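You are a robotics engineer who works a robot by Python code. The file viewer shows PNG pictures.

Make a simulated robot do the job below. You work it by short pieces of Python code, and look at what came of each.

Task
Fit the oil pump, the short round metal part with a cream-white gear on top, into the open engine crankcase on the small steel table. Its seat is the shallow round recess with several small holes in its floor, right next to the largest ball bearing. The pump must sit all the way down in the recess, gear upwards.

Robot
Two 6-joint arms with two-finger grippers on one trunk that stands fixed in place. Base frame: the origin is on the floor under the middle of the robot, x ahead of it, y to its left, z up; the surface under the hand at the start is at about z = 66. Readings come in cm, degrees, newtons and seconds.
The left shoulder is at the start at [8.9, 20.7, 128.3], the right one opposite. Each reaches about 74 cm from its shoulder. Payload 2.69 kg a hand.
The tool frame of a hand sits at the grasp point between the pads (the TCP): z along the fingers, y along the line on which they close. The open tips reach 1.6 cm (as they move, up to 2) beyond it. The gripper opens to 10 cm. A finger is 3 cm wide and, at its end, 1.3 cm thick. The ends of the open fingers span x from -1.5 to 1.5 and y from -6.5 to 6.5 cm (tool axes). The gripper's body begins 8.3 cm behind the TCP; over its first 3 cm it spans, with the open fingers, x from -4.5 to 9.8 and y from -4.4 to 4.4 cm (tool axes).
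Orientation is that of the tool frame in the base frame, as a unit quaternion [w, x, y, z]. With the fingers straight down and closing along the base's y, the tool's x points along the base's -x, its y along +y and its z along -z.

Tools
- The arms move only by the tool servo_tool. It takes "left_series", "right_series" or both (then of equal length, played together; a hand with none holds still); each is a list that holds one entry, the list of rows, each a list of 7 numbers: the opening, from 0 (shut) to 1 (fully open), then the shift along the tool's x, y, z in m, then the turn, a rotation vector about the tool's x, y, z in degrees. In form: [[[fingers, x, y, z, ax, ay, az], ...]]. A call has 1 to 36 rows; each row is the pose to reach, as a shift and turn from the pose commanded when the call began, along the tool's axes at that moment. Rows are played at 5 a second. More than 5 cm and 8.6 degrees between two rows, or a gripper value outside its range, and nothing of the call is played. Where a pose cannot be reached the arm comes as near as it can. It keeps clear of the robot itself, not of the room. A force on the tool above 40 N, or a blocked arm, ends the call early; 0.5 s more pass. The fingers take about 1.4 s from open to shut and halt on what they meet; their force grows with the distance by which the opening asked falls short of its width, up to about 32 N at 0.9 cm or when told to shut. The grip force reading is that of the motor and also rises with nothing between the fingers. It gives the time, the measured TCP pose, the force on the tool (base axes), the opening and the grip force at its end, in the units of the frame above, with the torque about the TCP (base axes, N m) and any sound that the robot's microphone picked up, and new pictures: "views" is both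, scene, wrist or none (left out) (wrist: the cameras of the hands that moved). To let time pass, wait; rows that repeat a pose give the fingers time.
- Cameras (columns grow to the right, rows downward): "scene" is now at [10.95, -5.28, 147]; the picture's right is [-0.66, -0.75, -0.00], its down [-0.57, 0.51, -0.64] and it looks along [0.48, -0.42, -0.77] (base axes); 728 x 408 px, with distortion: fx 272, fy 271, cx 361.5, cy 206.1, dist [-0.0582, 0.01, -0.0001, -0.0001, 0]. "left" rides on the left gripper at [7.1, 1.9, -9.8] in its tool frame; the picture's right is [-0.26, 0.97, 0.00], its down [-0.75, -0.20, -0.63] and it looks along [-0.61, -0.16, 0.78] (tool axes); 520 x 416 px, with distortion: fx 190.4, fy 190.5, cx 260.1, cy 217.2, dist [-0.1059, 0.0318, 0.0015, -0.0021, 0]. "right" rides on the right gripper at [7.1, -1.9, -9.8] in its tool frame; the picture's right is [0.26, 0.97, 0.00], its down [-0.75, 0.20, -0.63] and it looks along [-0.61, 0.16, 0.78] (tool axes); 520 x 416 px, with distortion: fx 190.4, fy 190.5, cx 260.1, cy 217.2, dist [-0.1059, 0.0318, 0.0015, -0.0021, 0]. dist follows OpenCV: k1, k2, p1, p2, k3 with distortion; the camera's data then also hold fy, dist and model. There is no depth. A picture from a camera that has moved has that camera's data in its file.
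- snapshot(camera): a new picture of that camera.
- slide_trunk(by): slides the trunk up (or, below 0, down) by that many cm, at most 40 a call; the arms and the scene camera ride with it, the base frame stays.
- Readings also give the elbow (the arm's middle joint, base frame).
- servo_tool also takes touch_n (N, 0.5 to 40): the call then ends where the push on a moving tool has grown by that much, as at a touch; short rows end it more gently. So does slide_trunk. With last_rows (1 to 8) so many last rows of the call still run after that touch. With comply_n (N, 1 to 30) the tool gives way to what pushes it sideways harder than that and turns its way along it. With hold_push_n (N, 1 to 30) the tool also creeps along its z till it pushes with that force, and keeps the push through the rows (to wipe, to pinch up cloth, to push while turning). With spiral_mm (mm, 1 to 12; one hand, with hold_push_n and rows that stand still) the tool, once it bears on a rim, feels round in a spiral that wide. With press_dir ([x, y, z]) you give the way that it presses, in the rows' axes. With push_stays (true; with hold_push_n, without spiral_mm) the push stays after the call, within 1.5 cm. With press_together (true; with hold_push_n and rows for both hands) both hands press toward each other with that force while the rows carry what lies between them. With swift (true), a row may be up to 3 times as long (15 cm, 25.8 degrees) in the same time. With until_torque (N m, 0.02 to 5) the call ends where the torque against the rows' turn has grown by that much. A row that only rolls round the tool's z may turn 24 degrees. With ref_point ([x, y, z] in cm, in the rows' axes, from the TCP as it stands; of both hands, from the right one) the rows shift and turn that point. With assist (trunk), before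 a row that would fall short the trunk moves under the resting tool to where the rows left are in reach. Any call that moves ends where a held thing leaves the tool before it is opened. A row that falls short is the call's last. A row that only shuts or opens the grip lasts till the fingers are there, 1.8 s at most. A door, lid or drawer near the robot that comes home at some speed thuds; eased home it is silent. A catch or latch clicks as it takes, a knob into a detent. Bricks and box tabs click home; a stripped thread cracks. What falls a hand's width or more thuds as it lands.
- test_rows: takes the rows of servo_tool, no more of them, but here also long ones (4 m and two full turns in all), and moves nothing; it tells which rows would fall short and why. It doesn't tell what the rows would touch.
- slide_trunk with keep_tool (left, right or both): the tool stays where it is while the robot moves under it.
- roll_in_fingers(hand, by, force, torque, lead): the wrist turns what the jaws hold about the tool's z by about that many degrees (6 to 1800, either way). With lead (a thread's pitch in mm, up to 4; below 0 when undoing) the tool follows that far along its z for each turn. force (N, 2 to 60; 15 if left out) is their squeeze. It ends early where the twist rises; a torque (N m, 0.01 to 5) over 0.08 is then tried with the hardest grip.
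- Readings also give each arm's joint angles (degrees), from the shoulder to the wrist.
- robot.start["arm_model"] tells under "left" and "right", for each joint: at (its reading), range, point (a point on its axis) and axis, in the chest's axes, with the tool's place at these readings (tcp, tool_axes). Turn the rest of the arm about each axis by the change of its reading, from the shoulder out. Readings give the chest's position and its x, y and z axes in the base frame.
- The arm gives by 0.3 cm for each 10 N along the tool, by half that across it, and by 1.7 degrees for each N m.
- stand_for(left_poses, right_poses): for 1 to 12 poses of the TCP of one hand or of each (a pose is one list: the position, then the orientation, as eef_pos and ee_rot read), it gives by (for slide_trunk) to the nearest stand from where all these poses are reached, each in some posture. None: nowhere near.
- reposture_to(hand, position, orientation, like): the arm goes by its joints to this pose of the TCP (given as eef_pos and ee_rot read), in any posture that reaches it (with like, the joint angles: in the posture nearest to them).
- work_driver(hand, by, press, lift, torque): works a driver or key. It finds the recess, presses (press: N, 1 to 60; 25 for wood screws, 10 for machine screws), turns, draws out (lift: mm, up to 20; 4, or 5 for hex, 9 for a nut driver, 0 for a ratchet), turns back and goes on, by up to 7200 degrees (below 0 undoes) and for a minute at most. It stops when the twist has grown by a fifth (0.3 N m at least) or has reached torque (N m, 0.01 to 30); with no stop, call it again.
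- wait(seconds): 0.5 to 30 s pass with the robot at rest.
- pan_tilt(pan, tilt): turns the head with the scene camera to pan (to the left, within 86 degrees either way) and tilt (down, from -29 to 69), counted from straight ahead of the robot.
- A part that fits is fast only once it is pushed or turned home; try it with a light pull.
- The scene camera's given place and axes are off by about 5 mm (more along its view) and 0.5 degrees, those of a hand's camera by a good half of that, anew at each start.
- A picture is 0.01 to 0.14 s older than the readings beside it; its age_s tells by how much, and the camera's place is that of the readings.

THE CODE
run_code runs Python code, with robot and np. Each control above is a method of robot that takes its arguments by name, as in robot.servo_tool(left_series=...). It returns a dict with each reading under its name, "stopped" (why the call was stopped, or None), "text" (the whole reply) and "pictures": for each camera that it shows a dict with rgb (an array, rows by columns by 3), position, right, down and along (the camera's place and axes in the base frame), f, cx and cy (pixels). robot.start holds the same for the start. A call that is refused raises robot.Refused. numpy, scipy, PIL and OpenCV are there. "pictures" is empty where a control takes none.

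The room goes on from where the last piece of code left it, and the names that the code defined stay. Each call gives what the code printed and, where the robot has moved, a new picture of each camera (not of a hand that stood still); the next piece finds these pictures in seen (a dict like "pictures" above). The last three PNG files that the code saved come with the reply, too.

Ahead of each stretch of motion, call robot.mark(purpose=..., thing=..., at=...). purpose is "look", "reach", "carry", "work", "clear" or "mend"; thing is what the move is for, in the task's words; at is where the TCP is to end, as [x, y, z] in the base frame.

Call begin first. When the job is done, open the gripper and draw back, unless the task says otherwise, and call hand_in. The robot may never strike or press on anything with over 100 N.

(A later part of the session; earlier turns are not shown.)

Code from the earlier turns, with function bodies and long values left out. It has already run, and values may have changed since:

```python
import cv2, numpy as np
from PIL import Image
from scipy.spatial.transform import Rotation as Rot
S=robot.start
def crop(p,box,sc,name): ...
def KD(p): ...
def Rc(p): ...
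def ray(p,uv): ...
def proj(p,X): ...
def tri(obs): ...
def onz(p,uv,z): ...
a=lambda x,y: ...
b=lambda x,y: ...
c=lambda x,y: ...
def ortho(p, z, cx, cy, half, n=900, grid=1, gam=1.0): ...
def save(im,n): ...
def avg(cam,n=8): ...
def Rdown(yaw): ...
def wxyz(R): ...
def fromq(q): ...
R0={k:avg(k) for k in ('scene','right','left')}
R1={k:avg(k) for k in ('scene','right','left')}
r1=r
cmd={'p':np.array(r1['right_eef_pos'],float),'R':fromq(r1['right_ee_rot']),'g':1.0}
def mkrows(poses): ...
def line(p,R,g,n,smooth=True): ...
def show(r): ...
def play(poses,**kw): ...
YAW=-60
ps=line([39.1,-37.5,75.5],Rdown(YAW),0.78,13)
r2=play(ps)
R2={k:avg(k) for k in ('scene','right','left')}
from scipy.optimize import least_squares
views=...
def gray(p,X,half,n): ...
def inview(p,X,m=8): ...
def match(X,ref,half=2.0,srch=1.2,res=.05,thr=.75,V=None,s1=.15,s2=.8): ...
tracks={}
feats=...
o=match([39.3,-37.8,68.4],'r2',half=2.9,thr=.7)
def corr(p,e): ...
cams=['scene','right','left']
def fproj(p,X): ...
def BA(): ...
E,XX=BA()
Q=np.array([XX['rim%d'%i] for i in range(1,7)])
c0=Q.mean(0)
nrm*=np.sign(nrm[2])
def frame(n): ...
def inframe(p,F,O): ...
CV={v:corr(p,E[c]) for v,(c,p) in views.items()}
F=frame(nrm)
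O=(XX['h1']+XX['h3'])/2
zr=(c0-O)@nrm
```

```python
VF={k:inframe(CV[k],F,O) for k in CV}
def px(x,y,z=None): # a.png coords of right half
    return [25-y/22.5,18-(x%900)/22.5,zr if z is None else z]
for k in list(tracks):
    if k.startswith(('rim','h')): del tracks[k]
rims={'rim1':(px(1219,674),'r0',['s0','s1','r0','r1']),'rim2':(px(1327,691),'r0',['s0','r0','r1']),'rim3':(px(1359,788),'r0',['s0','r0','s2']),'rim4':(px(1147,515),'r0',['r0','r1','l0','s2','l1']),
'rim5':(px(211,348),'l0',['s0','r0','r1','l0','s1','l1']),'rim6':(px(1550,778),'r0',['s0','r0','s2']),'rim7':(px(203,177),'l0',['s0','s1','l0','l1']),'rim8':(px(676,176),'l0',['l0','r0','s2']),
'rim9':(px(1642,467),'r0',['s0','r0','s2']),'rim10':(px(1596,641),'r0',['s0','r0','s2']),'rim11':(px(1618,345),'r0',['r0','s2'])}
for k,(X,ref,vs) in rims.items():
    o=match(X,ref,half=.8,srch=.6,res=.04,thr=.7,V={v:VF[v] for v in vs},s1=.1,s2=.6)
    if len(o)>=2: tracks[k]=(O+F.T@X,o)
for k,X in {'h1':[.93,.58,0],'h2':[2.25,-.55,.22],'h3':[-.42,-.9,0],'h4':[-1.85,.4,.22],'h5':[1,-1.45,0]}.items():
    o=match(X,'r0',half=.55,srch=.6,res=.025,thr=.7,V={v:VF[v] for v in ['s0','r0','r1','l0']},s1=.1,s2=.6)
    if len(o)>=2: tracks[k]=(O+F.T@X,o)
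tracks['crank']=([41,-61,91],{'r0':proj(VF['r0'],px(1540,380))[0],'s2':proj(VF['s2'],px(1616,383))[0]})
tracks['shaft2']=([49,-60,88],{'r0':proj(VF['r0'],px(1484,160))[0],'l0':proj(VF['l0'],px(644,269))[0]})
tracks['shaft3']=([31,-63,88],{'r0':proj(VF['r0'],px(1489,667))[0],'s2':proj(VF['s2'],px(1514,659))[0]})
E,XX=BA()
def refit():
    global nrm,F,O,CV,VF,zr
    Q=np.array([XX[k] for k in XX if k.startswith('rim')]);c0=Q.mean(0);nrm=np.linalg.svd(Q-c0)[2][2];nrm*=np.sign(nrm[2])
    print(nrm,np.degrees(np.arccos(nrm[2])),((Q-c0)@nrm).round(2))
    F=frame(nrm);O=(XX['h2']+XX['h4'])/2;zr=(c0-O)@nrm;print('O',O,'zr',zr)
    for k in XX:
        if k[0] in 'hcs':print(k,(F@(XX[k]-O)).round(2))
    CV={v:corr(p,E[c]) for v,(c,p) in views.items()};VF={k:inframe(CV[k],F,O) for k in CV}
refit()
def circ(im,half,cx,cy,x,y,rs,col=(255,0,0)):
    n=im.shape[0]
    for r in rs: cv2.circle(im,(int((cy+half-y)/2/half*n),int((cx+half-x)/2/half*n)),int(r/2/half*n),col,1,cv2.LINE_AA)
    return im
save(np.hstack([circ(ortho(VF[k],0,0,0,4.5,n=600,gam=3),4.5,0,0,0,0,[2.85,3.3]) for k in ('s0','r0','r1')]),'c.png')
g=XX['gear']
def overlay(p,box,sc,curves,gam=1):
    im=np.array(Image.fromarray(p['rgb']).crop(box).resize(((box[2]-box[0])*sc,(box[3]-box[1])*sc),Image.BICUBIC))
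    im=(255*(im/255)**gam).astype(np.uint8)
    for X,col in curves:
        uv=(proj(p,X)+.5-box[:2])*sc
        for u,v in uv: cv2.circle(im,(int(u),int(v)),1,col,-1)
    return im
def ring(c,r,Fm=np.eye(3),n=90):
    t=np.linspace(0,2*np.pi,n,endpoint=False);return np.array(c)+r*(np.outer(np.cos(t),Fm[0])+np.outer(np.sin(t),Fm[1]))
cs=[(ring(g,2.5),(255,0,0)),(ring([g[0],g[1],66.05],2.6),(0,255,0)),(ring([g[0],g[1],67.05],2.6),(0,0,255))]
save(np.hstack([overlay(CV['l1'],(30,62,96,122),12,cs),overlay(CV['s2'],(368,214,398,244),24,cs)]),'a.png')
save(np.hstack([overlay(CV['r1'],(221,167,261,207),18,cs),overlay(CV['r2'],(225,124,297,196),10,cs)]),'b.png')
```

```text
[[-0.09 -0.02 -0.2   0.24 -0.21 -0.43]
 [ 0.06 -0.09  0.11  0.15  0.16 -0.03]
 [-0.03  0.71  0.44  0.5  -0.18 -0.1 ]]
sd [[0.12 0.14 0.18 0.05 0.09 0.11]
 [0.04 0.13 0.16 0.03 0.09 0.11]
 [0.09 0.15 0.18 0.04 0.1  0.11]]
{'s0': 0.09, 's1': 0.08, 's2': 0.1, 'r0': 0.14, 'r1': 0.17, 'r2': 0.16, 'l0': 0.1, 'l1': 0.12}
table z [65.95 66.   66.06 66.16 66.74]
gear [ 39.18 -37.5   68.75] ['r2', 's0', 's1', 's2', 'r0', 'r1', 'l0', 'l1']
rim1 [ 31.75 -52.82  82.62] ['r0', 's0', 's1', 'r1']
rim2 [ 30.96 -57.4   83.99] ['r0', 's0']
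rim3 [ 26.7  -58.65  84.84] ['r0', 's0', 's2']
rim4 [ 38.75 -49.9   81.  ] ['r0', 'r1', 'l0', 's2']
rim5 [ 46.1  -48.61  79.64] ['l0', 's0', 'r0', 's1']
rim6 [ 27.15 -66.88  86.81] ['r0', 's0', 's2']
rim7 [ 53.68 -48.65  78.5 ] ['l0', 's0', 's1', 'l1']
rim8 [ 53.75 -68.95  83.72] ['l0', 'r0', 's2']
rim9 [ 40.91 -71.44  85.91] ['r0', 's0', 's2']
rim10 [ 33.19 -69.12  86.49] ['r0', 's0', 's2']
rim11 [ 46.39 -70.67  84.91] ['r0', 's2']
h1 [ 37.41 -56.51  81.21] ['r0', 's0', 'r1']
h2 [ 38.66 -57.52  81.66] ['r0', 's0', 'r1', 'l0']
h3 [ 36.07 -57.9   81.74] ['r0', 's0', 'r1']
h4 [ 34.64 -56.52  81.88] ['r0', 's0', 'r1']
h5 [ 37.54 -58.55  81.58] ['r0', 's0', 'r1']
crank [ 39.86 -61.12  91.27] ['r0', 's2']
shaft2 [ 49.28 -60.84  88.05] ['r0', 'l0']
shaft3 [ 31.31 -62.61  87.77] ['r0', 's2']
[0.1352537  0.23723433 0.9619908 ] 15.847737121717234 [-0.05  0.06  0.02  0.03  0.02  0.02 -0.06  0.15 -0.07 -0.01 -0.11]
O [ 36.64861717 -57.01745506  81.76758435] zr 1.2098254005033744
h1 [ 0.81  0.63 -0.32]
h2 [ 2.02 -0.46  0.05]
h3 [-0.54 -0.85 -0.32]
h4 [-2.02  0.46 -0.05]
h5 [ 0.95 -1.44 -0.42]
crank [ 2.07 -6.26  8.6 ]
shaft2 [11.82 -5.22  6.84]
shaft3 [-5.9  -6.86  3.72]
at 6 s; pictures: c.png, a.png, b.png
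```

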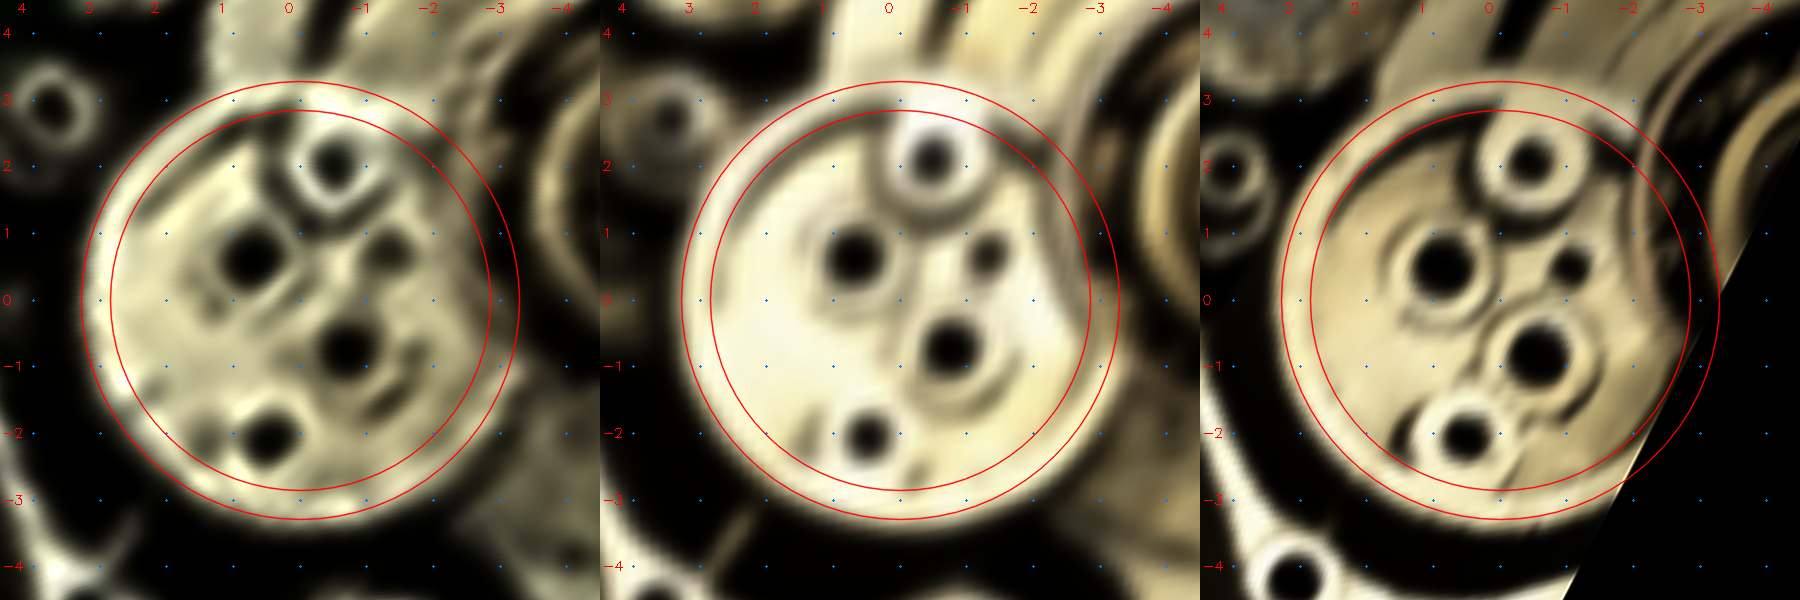

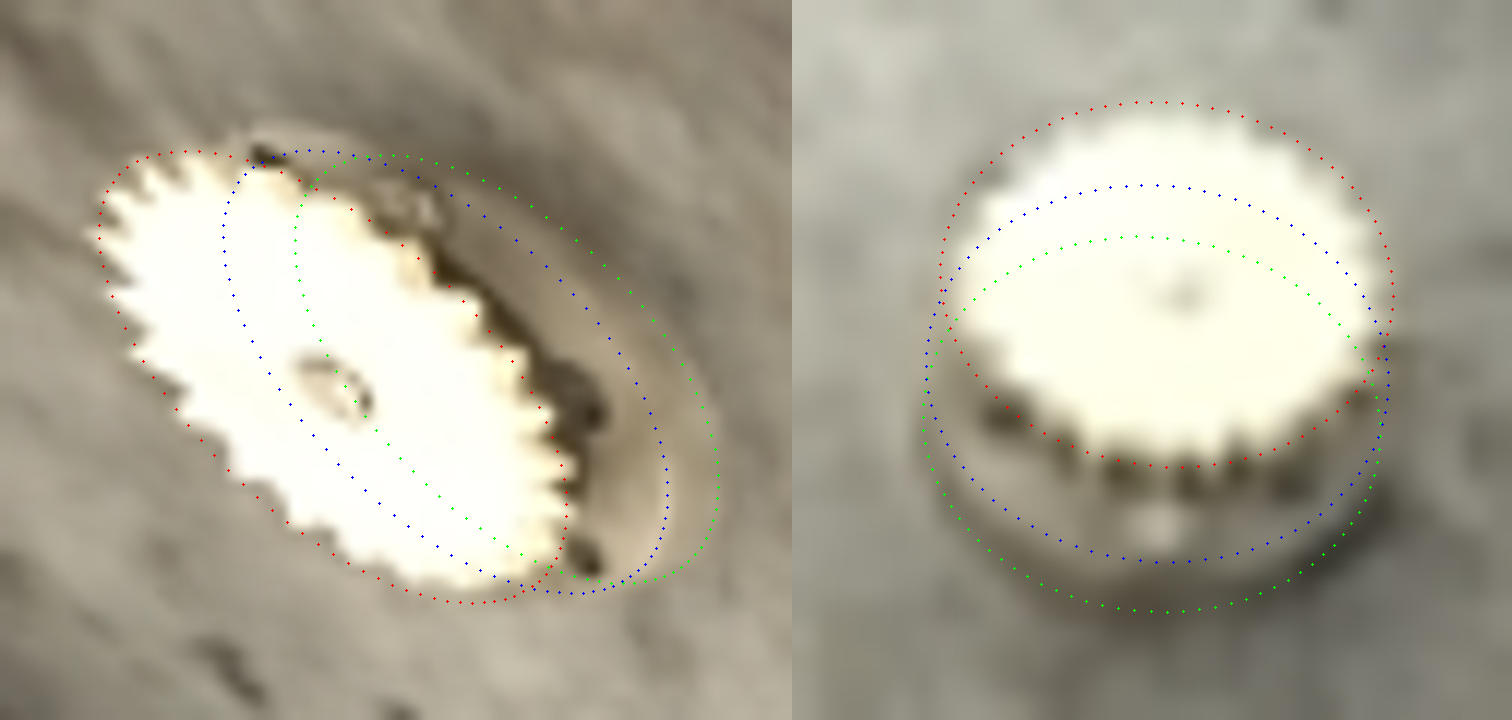

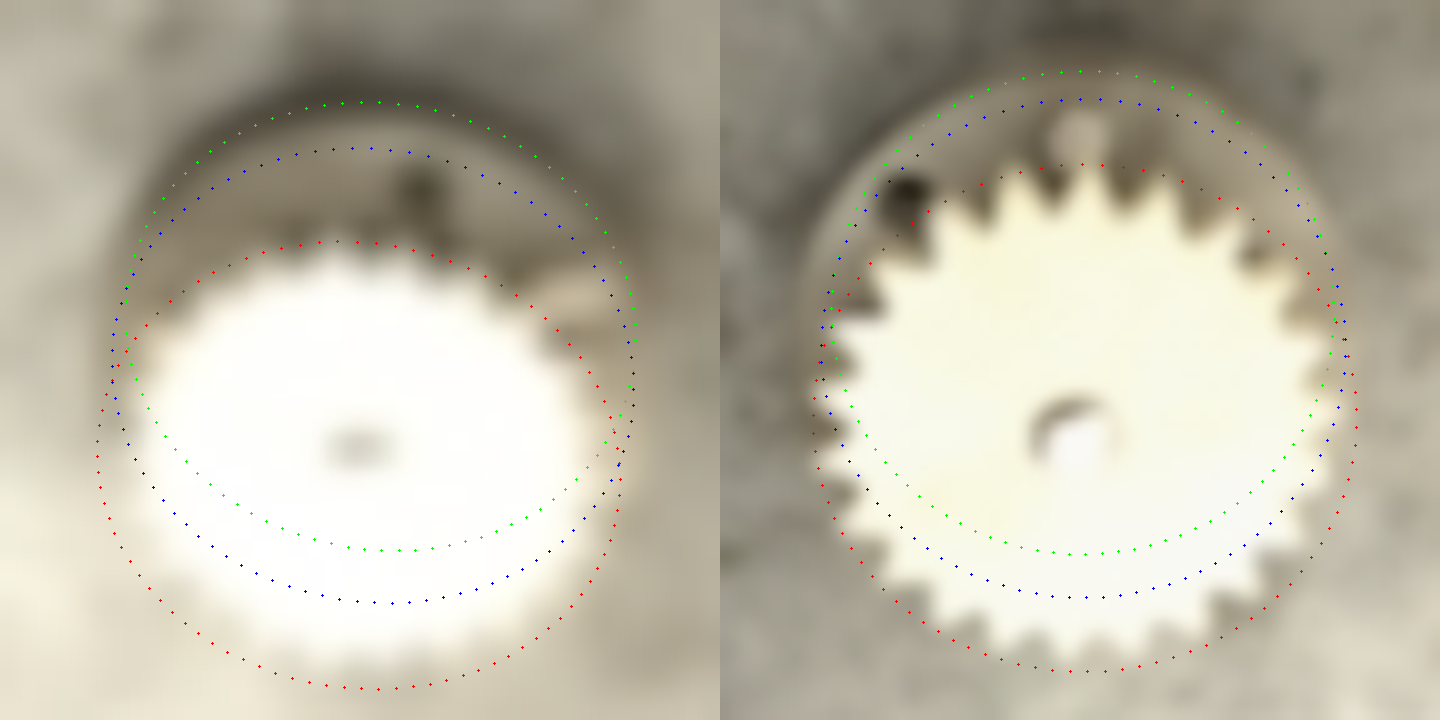

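```python
def toolF(r):
    M=fromq(r['right_ee_rot']).as_matrix();return M.T,np.array(r['right_eef_pos'],float)
def side(p,r,x,half=7,n=800):
    M,o=toolF(r);Fs=np.array([-M[2],M[1],M[0]])
    return ortho(inframe(p,Fs,o),x,2,0,half,n=n)
save(np.hstack([side(CV['r2'],r2,1.3),side(CV['r1'],r1,1.3)]),'a.png')
save(np.hstack([circ(ortho(CV[k],67.3,39.2,-37.5,4,n=600),4,39.2,-37.5,g[0],g[1],[2.07,2.7]) for k in ('l1','r1','r2')]),'b.png')
save(np.hstack([side(CV['s2'],r2,0),side(corr(R2['left'],E['left']),r2,0)]),'c.png')
```

```text
at 6 s; pictures: a.png, b.png, c.png
```

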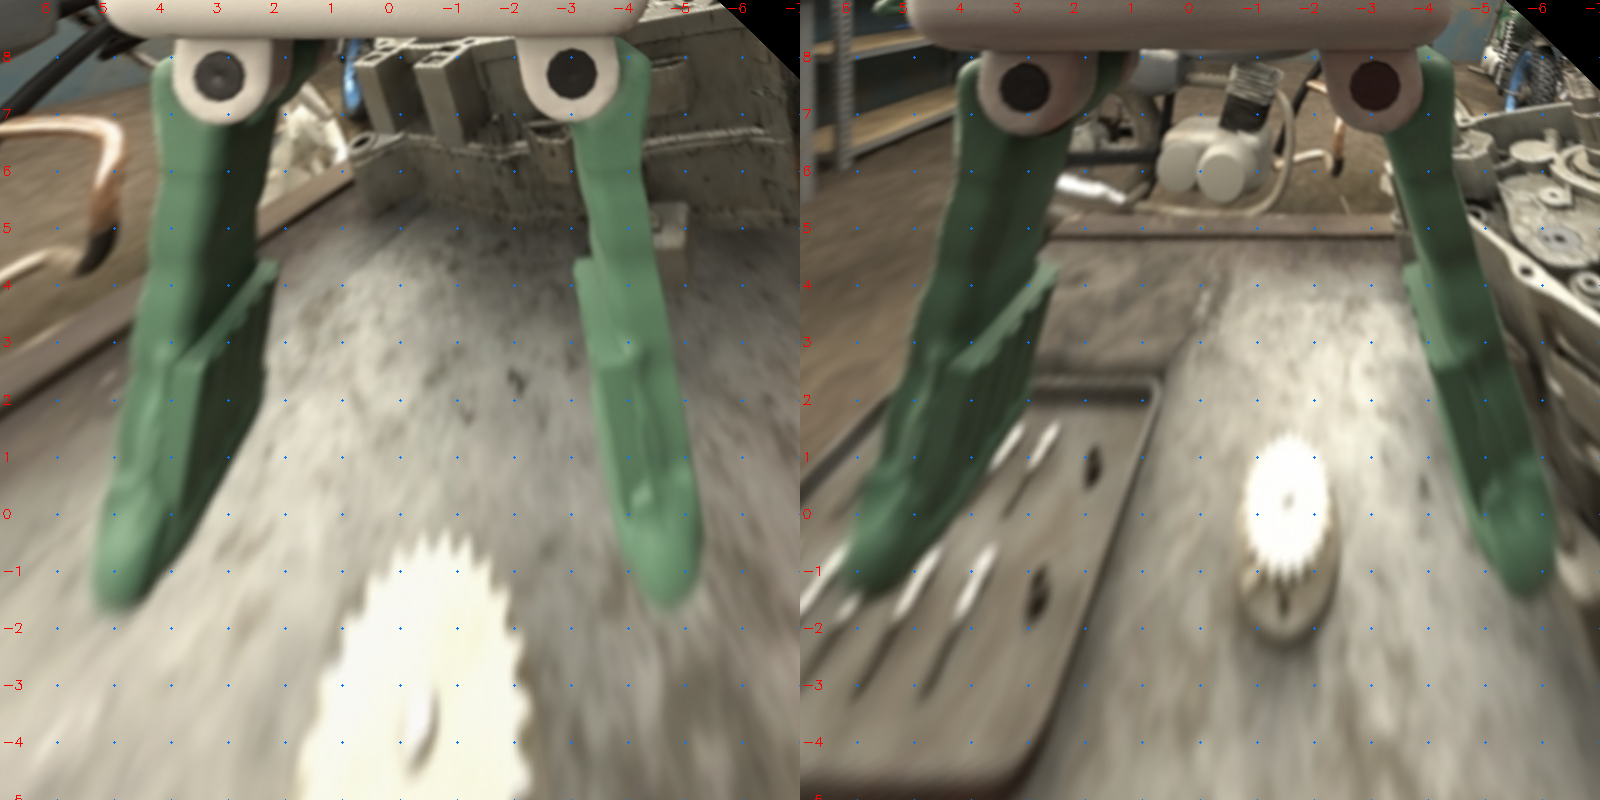

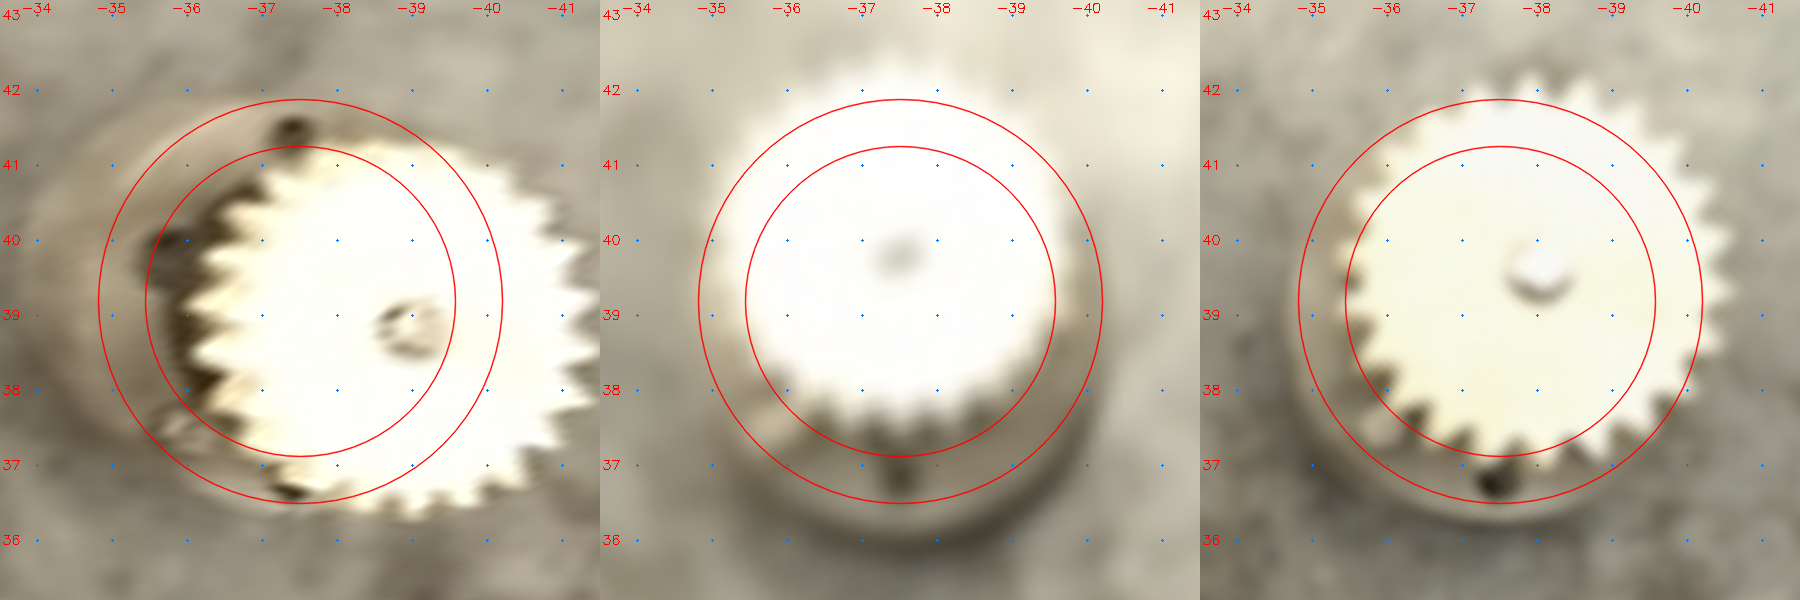

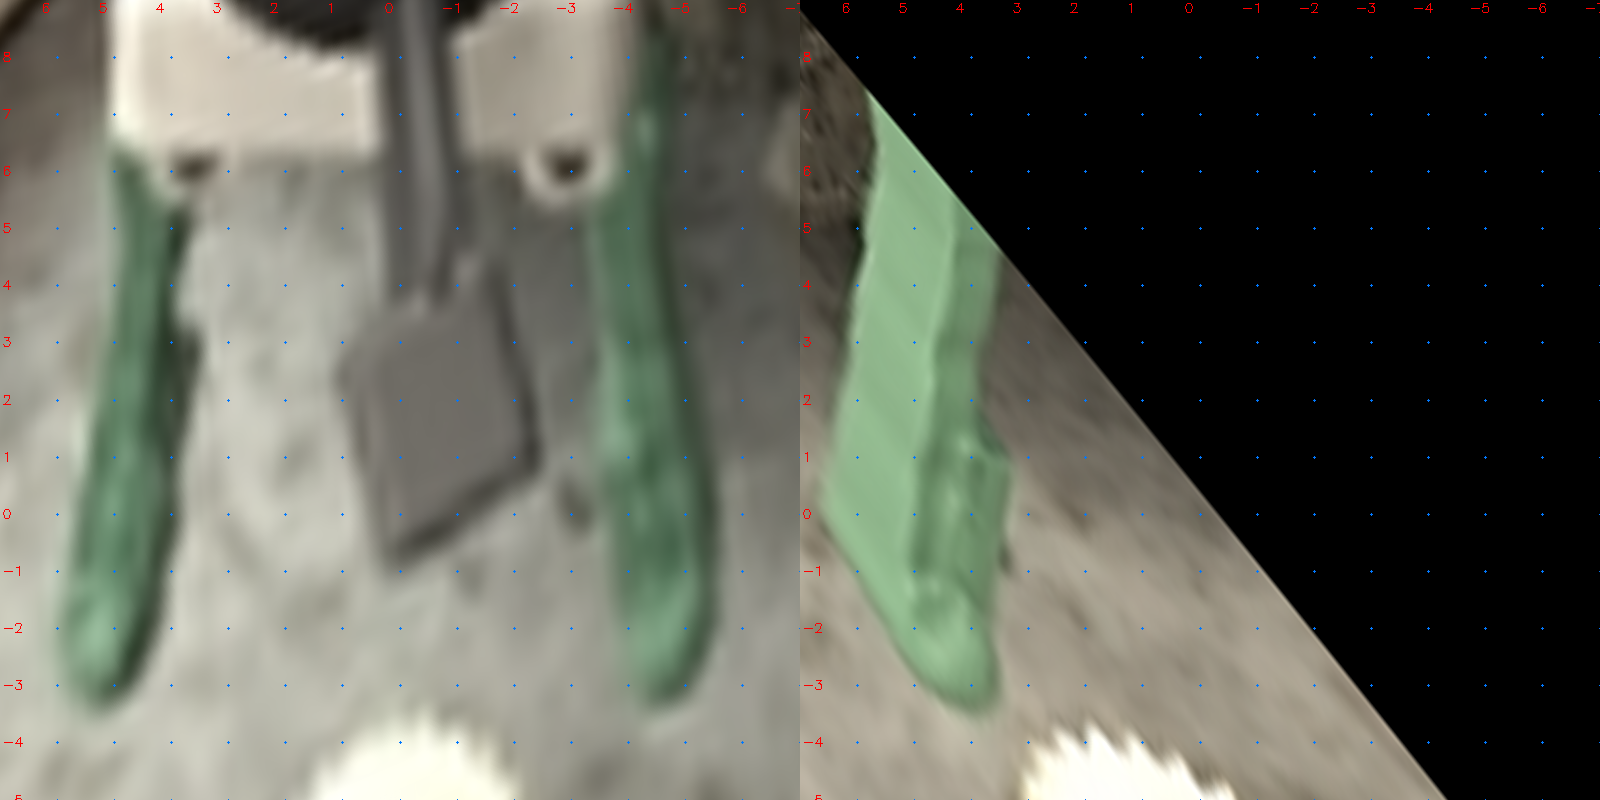

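```python
cmd['p']=np.array(r2['right_eef_pos'],float)
robot.mark(purpose='reach',thing='oil pump',at=[39.17,-37.52,68.8])
ps=line([39.17,-37.52,68.8],Rdown(YAW),0.70,7)
ps+=[(ps[-1][0],ps[-1][1],0.0)]
r3=play(ps)
R3={k:corr(avg(k),E[k]) for k in ('scene','right','left')}
crop(R3['right'],(170,120,350,300),5,'a.png')
crop(R3['left'],(0,40,130,170),7,'b.png')
save(np.hstack([side(R3['right'],r3,0),side(R3['left'],r3,0)]),'c.png')
```

```text
stopped: None
time_s: 8.8
right_eef_pos: [39.14, -37.62, 68.89]
right_ee_rot: [0.0, 0.498, 0.867, 0.001]
right_wrist_force: [-0.1, -0.1, -0.4]
right_ft_torque: [-0.01, 0.02, 0.03]
right_grip_width: 0.01
right_finger_force: 14.4
right_joint angles: [12.7, 45.8, 0.0, 85.2, -134.3, 98.9, -119.8]
right_elbow: [16.06, -41.6, 87.56]
right joints allow a turn about the tool's z of: [290.0, -50.0]
chest position: [0.03, -0.05, 106.6]
chest axes: [[1.0, 0.0, -0.0002], [0.0, 1.0, 0.0002], [0.0002, -0.0002, 1.0]]
at 9 s; pictures: scene, right, a.png, b.png, c.png
```

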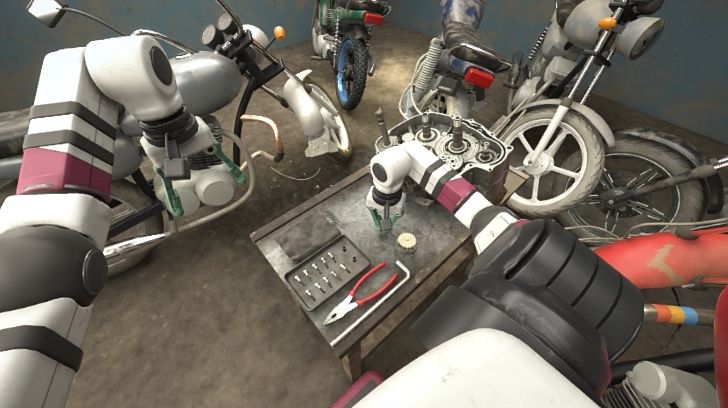

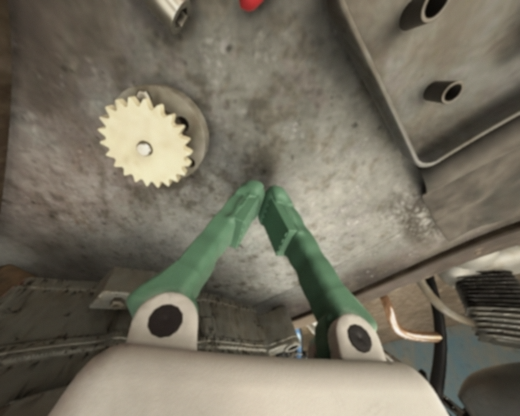

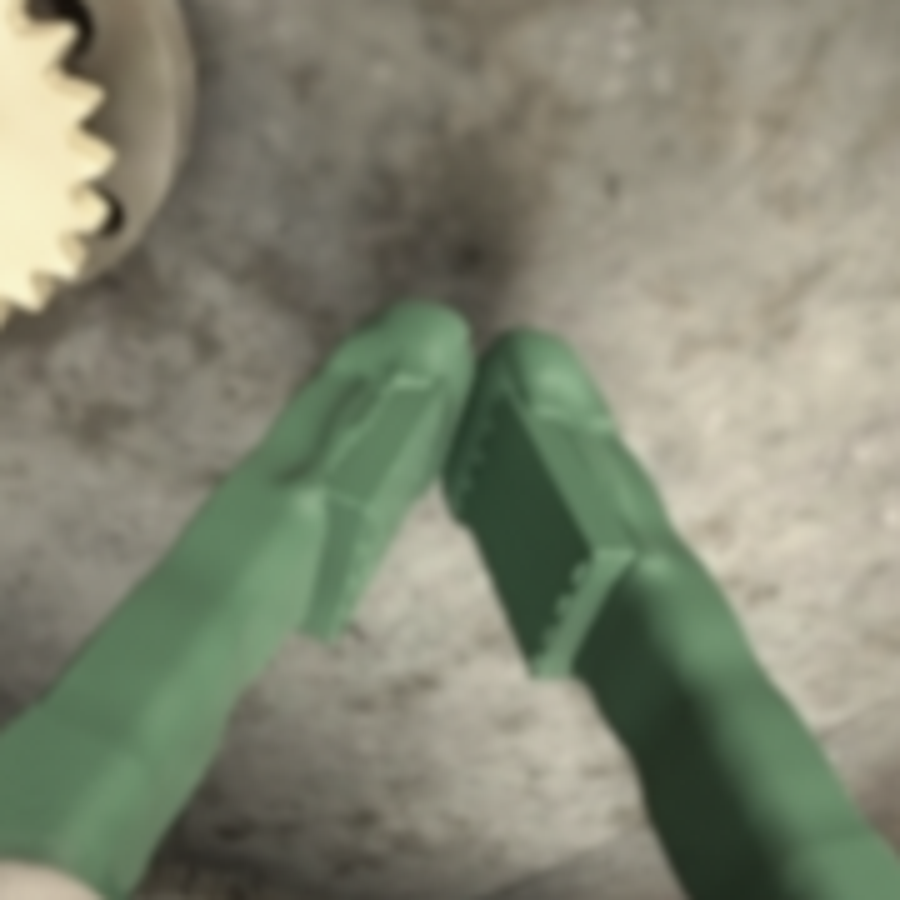

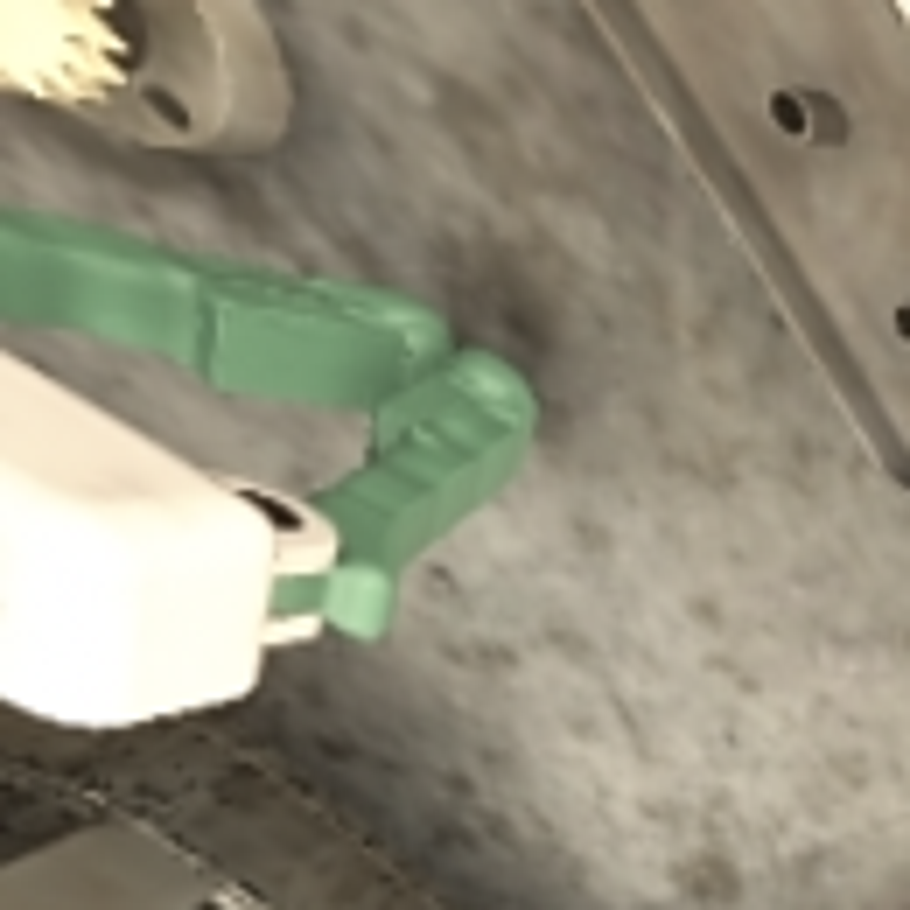

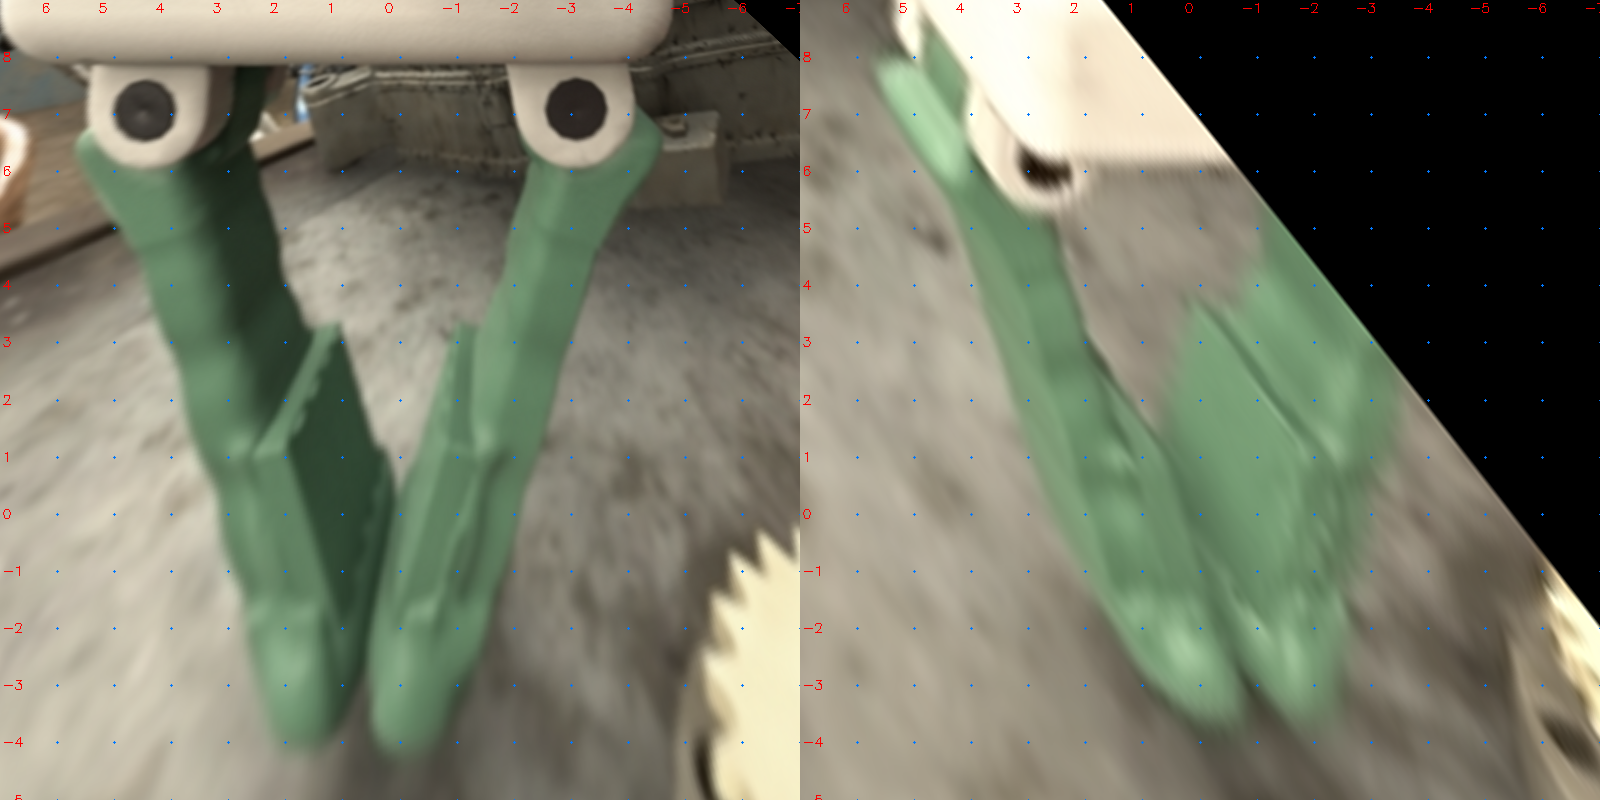

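```python
print(r3['text'])
save(np.hstack([ortho(p,66.3,36,-31,17,n=850,grid=2) for p in (CV['s2'],R3['scene'])]),'a.png')
gp=onz(R3['right'],(145,146),68.75);print(gp, onz(R3['scene'],(406,240),68.75))
save(np.hstack([ortho(R3[k],68.75,gp[0],gp[1],4.5,n=600) for k in ('scene','right','left')]),'b.png')
crop(R3['right'],(85,70,225,200),7,'c.png')
for nm,r,p in (('r0',S,R0['right']),('r1',r1,R1['right']),('r2',r2,R2['right']),('r3',r3,seen['right'])):
    M,o=toolF(r);print(nm,M@(p['position']-o))
```

```text
time_s: 8.8
left_eef_pos: [52.58, -6.13, 93.99]
left_ee_rot: [-0.003, 0.0, 1.0, -0.003]
left_wrist_force: [-0.6, -0.7, -0.5]
left_ft_torque: [0.0, 0.0, 0.02]
left_grip_width: 10.01
left_finger_force: 0.0
left_joint angles: [88.6, -5.1, 0.0, 33.3, -162.8, 114.5, -149.5]
left_elbow: [35.56, 9.55, 107.23]
right_eef_pos: [39.14, -37.62, 68.89]
right_ee_rot: [0.0, 0.498, 0.867, 0.001]
right_wrist_force: [-0.1, -0.1, -0.4]
right_ft_torque: [-0.01, 0.02, 0.03]
right_grip_width: 0.01
right_finger_force: 14.4
right_joint angles: [12.7, 45.8, 0.0, 85.2, -134.3, 98.9, -119.8]
right_elbow: [16.06, -41.6, 87.56]
right joints allow a turn about the tool's z of: [290.0, -50.0]
trunk travel left (down, up): [-62.4, 31.6]
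chest position: [0.03, -0.05, 106.6]
chest axes: [[1.0, 0.0, -0.0002], [0.0, 1.0, 0.0002], [0.0002, -0.0002, 1.0]]
head pan, tilt: [-41.5, 50.1]
[ 31.99758751 -38.78201144  68.75      ] [ 31.97287478 -38.66177966  68.75      ]
r0 [ 7.06964588 -2.04       -9.81588035]
r1 [ 7.0594659  -2.         -9.72590053]
r2 [ 7.08713466 -1.9376792  -9.97116451]
r3 [ 7.09705326 -1.75320246 -9.84598985]
at 9 s; pictures: a.png, b.png, c.png
```

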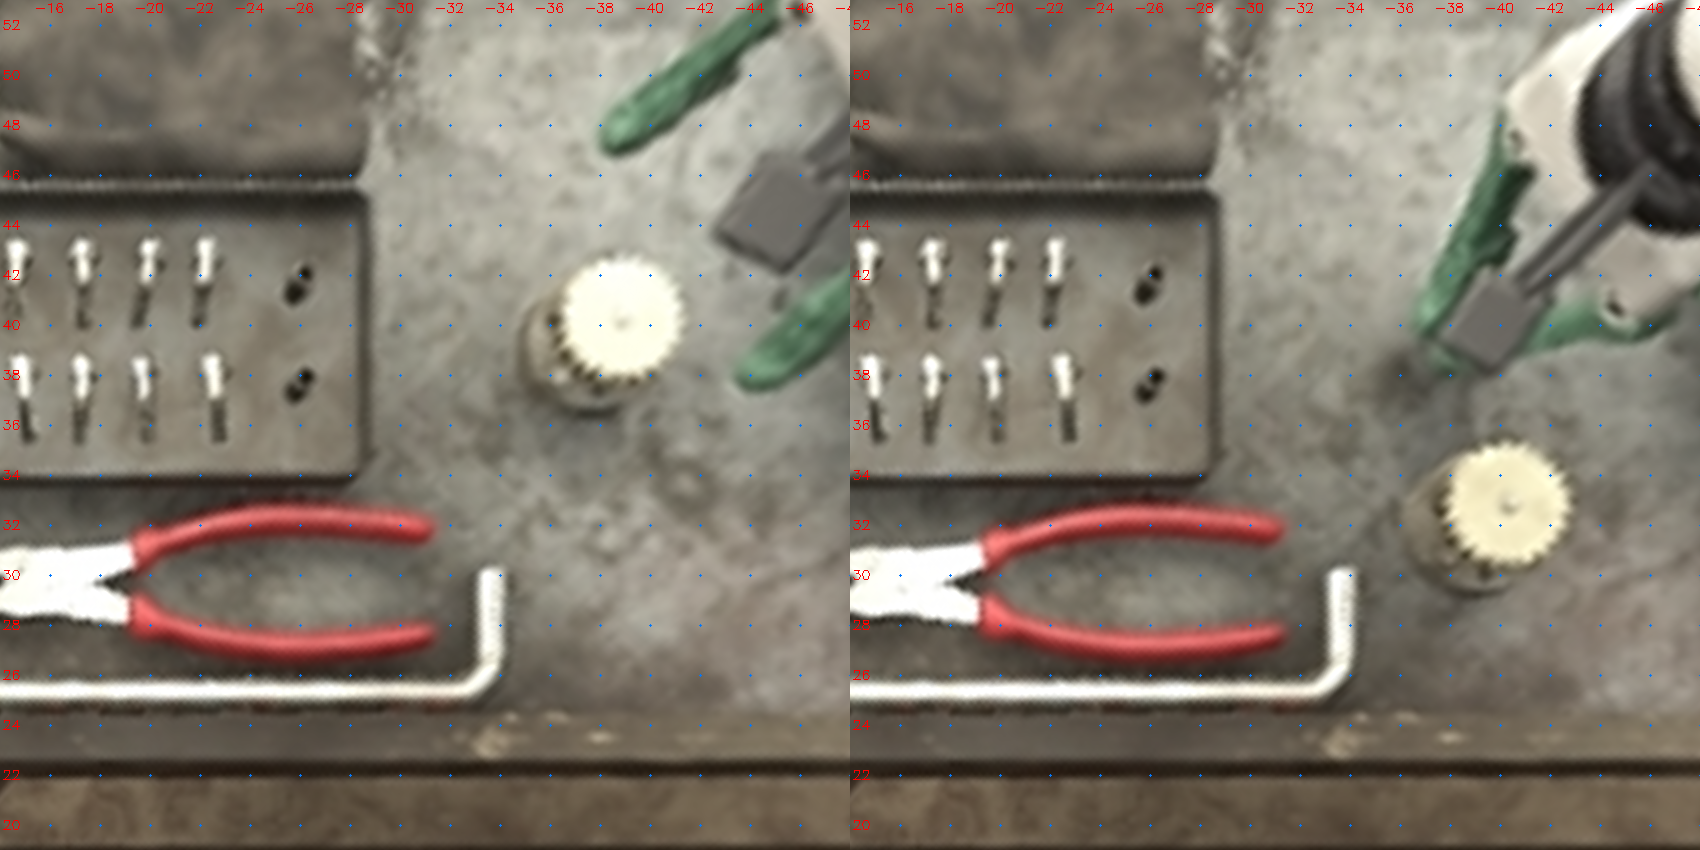

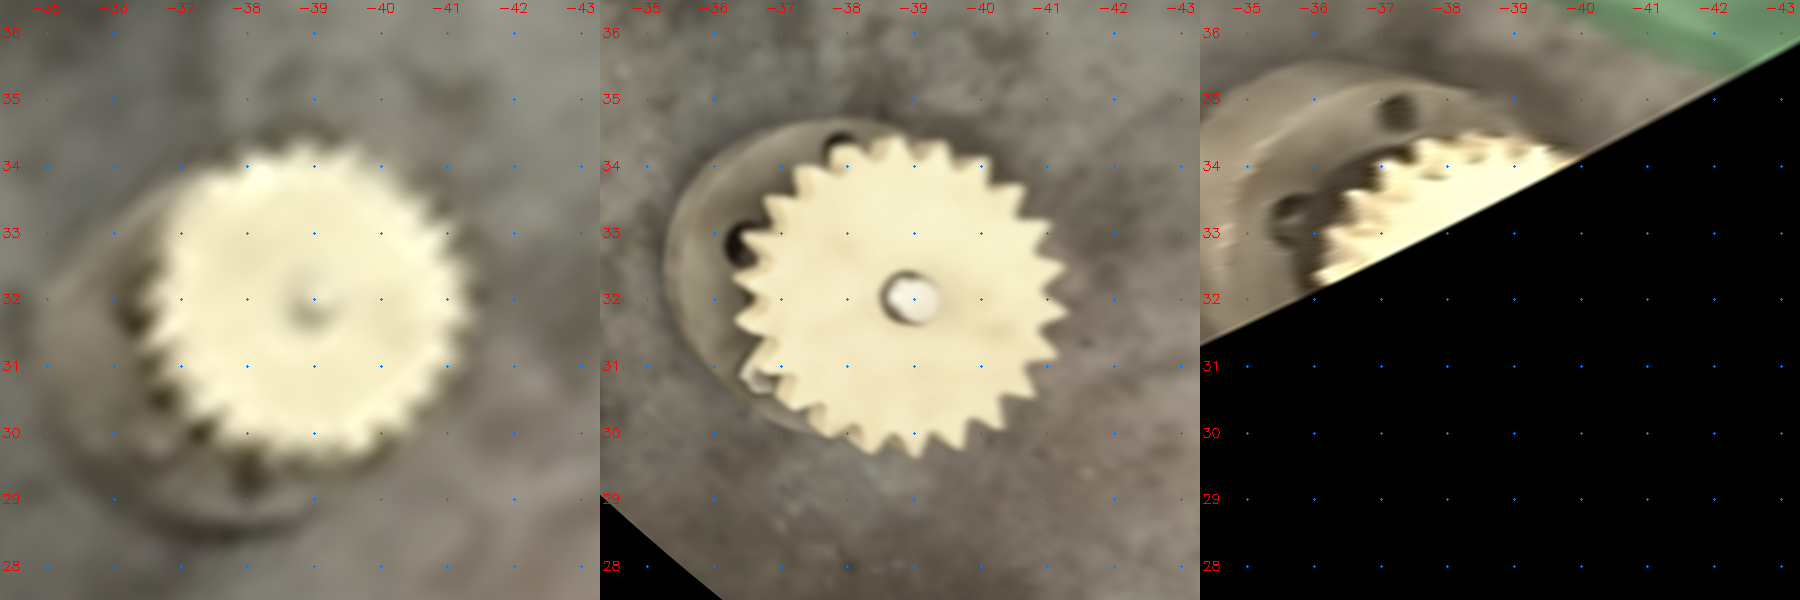

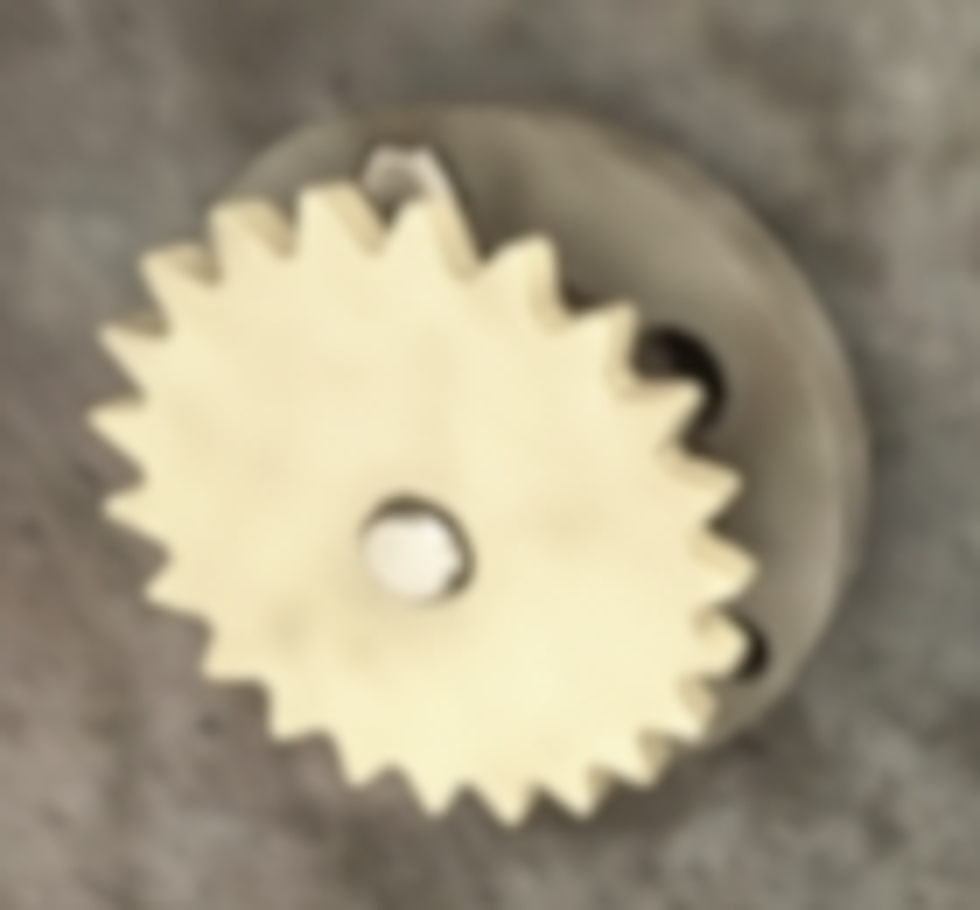

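```python
CAMT=np.array([7.08,-1.92,-9.83])
def tcp_from_cam(p,R): return p['position']-R.apply(CAMT)
print(tcp_from_cam(seen['right'],cmd['R']),tcp_from_cam(R2['right'],cmd['R']),cmd['p'])
p0=cmd['p'].copy();p1=np.array([32.03,-38.8,72.6])
ss=lambda t:(lambda t:t*t*(3-2*t))(min(max(t,0),1))
ps=[]
for i in range(1,11):
    p=p0+(p1-p0)*ss((i-2)/8); p[2]=p0[2]+4.6*ss(i/5)-0.8*ss((i-6)/4)
    ps.append((p,Rdown(YAW),min(.78,.78*i/8)))
t=robot.test_rows(right_series=[mkrows(ps+[([32,-38.8,68.5],Rdown(YAW),.78)])]);print(t['text'])
if 'every row is in reach' in t['text']:
    robot.mark(purpose='mend',thing='oil pump',at=[32.03,-38.8,68.6])
    r4=play(ps)
    Q4={k:avg(k) for k in ('scene','right')};R4={k:corr(Q4[k],E[k]) for k in Q4}
    print(tcp_from_cam(Q4['right'],cmd['R']),cmd['p'])
    save(np.hstack([circ(ortho(R4[k],68.75,32,-38.8,4.5,n=700),4.5,32,-38.8,32.03,-38.8,[2.45]) for k in ('scene','right')]),'b.png')
```

```text
[ 39.24276878 -37.56145986  68.91      ] [ 39.01276878 -37.65145986  75.48      ] [ 39.17 -37.52  68.8 ]
every row is in reach
stopped: None
time_s: 11.3
right_eef_pos: [32.08, -38.87, 72.61]
right_ee_rot: [-0.001, 0.499, 0.867, 0.001]
right_wrist_force: [-0.6, -1.0, 0.3]
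right_ft_torque: [0.01, 0.03, 0.02]
right_grip_width: 7.79
right_finger_force: 0.1
right_joint angles: [-0.8, 60.6, 0.0, 102.1, -118.8, 95.1, -109.8]
right_elbow: [9.5, -46.45, 92.42]
right joints allow a turn about the tool's z of: [280.0, -60.0]
chest position: [0.03, -0.06, 106.6]
chest axes: [[1.0, 0.0, -0.0002], [0.0, 1.0, 0.0003], [0.0002, -0.0003, 1.0]]
[ 32.03276878 -38.87145986  72.84      ] [ 32.03 -38.8   72.6 ]
at 11 s; pictures: scene, right, b.png
```

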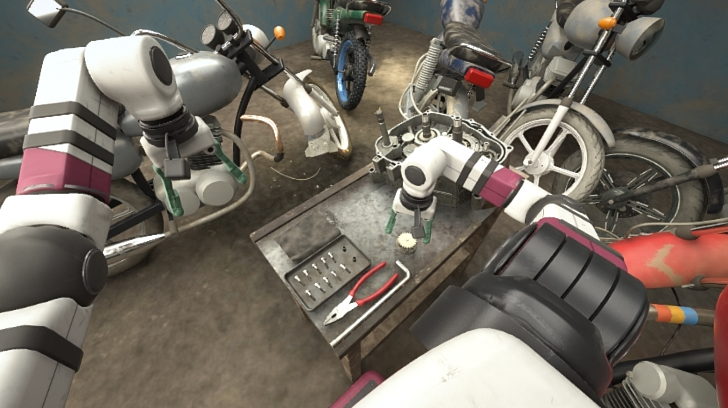

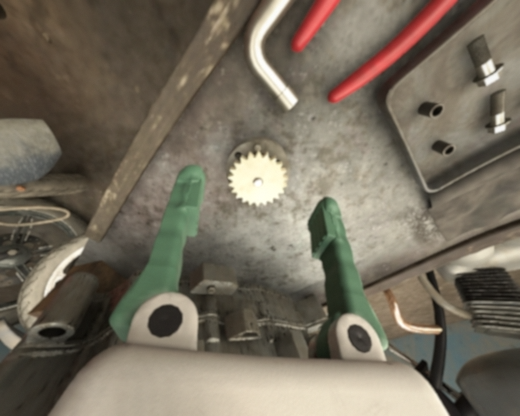

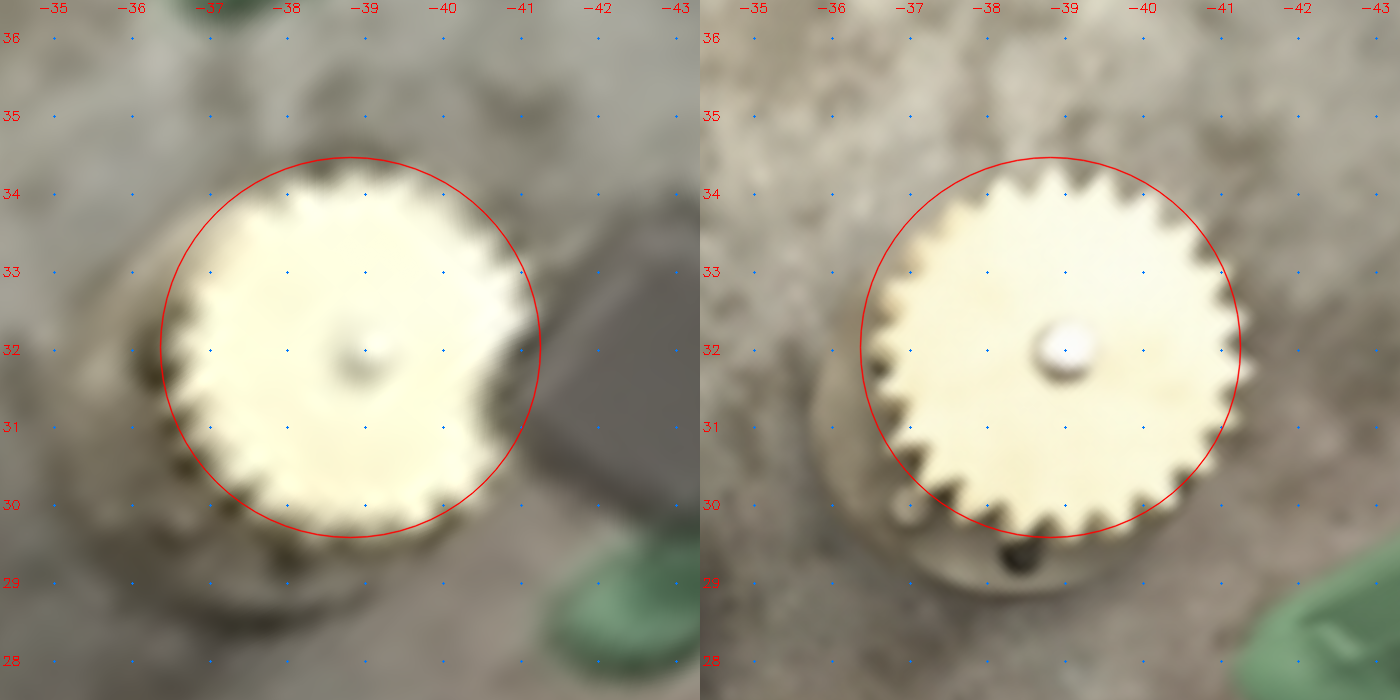

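```python
robot.mark(purpose='reach',thing='oil pump',at=[31.97,-38.85,68.7])
r5=play(line([31.97,-38.85,68.7],Rdown(YAW),0.72,6))
Q5={k:avg(k) for k in ('scene','right','left')};R5={k:corr(Q5[k],E[k]) for k in Q5}
print(tcp_from_cam(Q5['right'],cmd['R']),cmd['p'])
save(np.hstack([circ(ortho(R5[k],68.75,32,-38.8,6,n=700),6,32,-38.8,31.97,-38.85,[2.45]) for k in ('scene','right')]),'b.png')
crop(R5['left'],(0,10,110,120),8,'a.png')
```

```text
stopped: None
time_s: 12.7
right_eef_pos: [32.1, -38.68, 68.81]
right_ee_rot: [-0.002, 0.499, 0.867, 0.001]
right_wrist_force: [0.1, 0.3, -0.3]
right_ft_torque: [-0.03, 0.02, 0.05]
right_grip_width: 7.33
right_finger_force: 0.1
right_joint angles: [-2.0, 54.5, 0.0, 97.9, -125.3, 92.7, -114.3]
right_elbow: [8.84, -44.68, 89.88]
right joints allow a turn about the tool's z of: [280.0, -50.0]
chest position: [0.03, -0.06, 106.6]
chest axes: [[1.0, 0.0, -0.0002], [0.0, 1.0, 0.0003], [0.0002, -0.0003, 1.0]]
[ 32.09276878 -38.85145986  68.86      ] [ 31.97 -38.85  68.7 ]
at 13 s; pictures: scene, right, b.png, a.png
```

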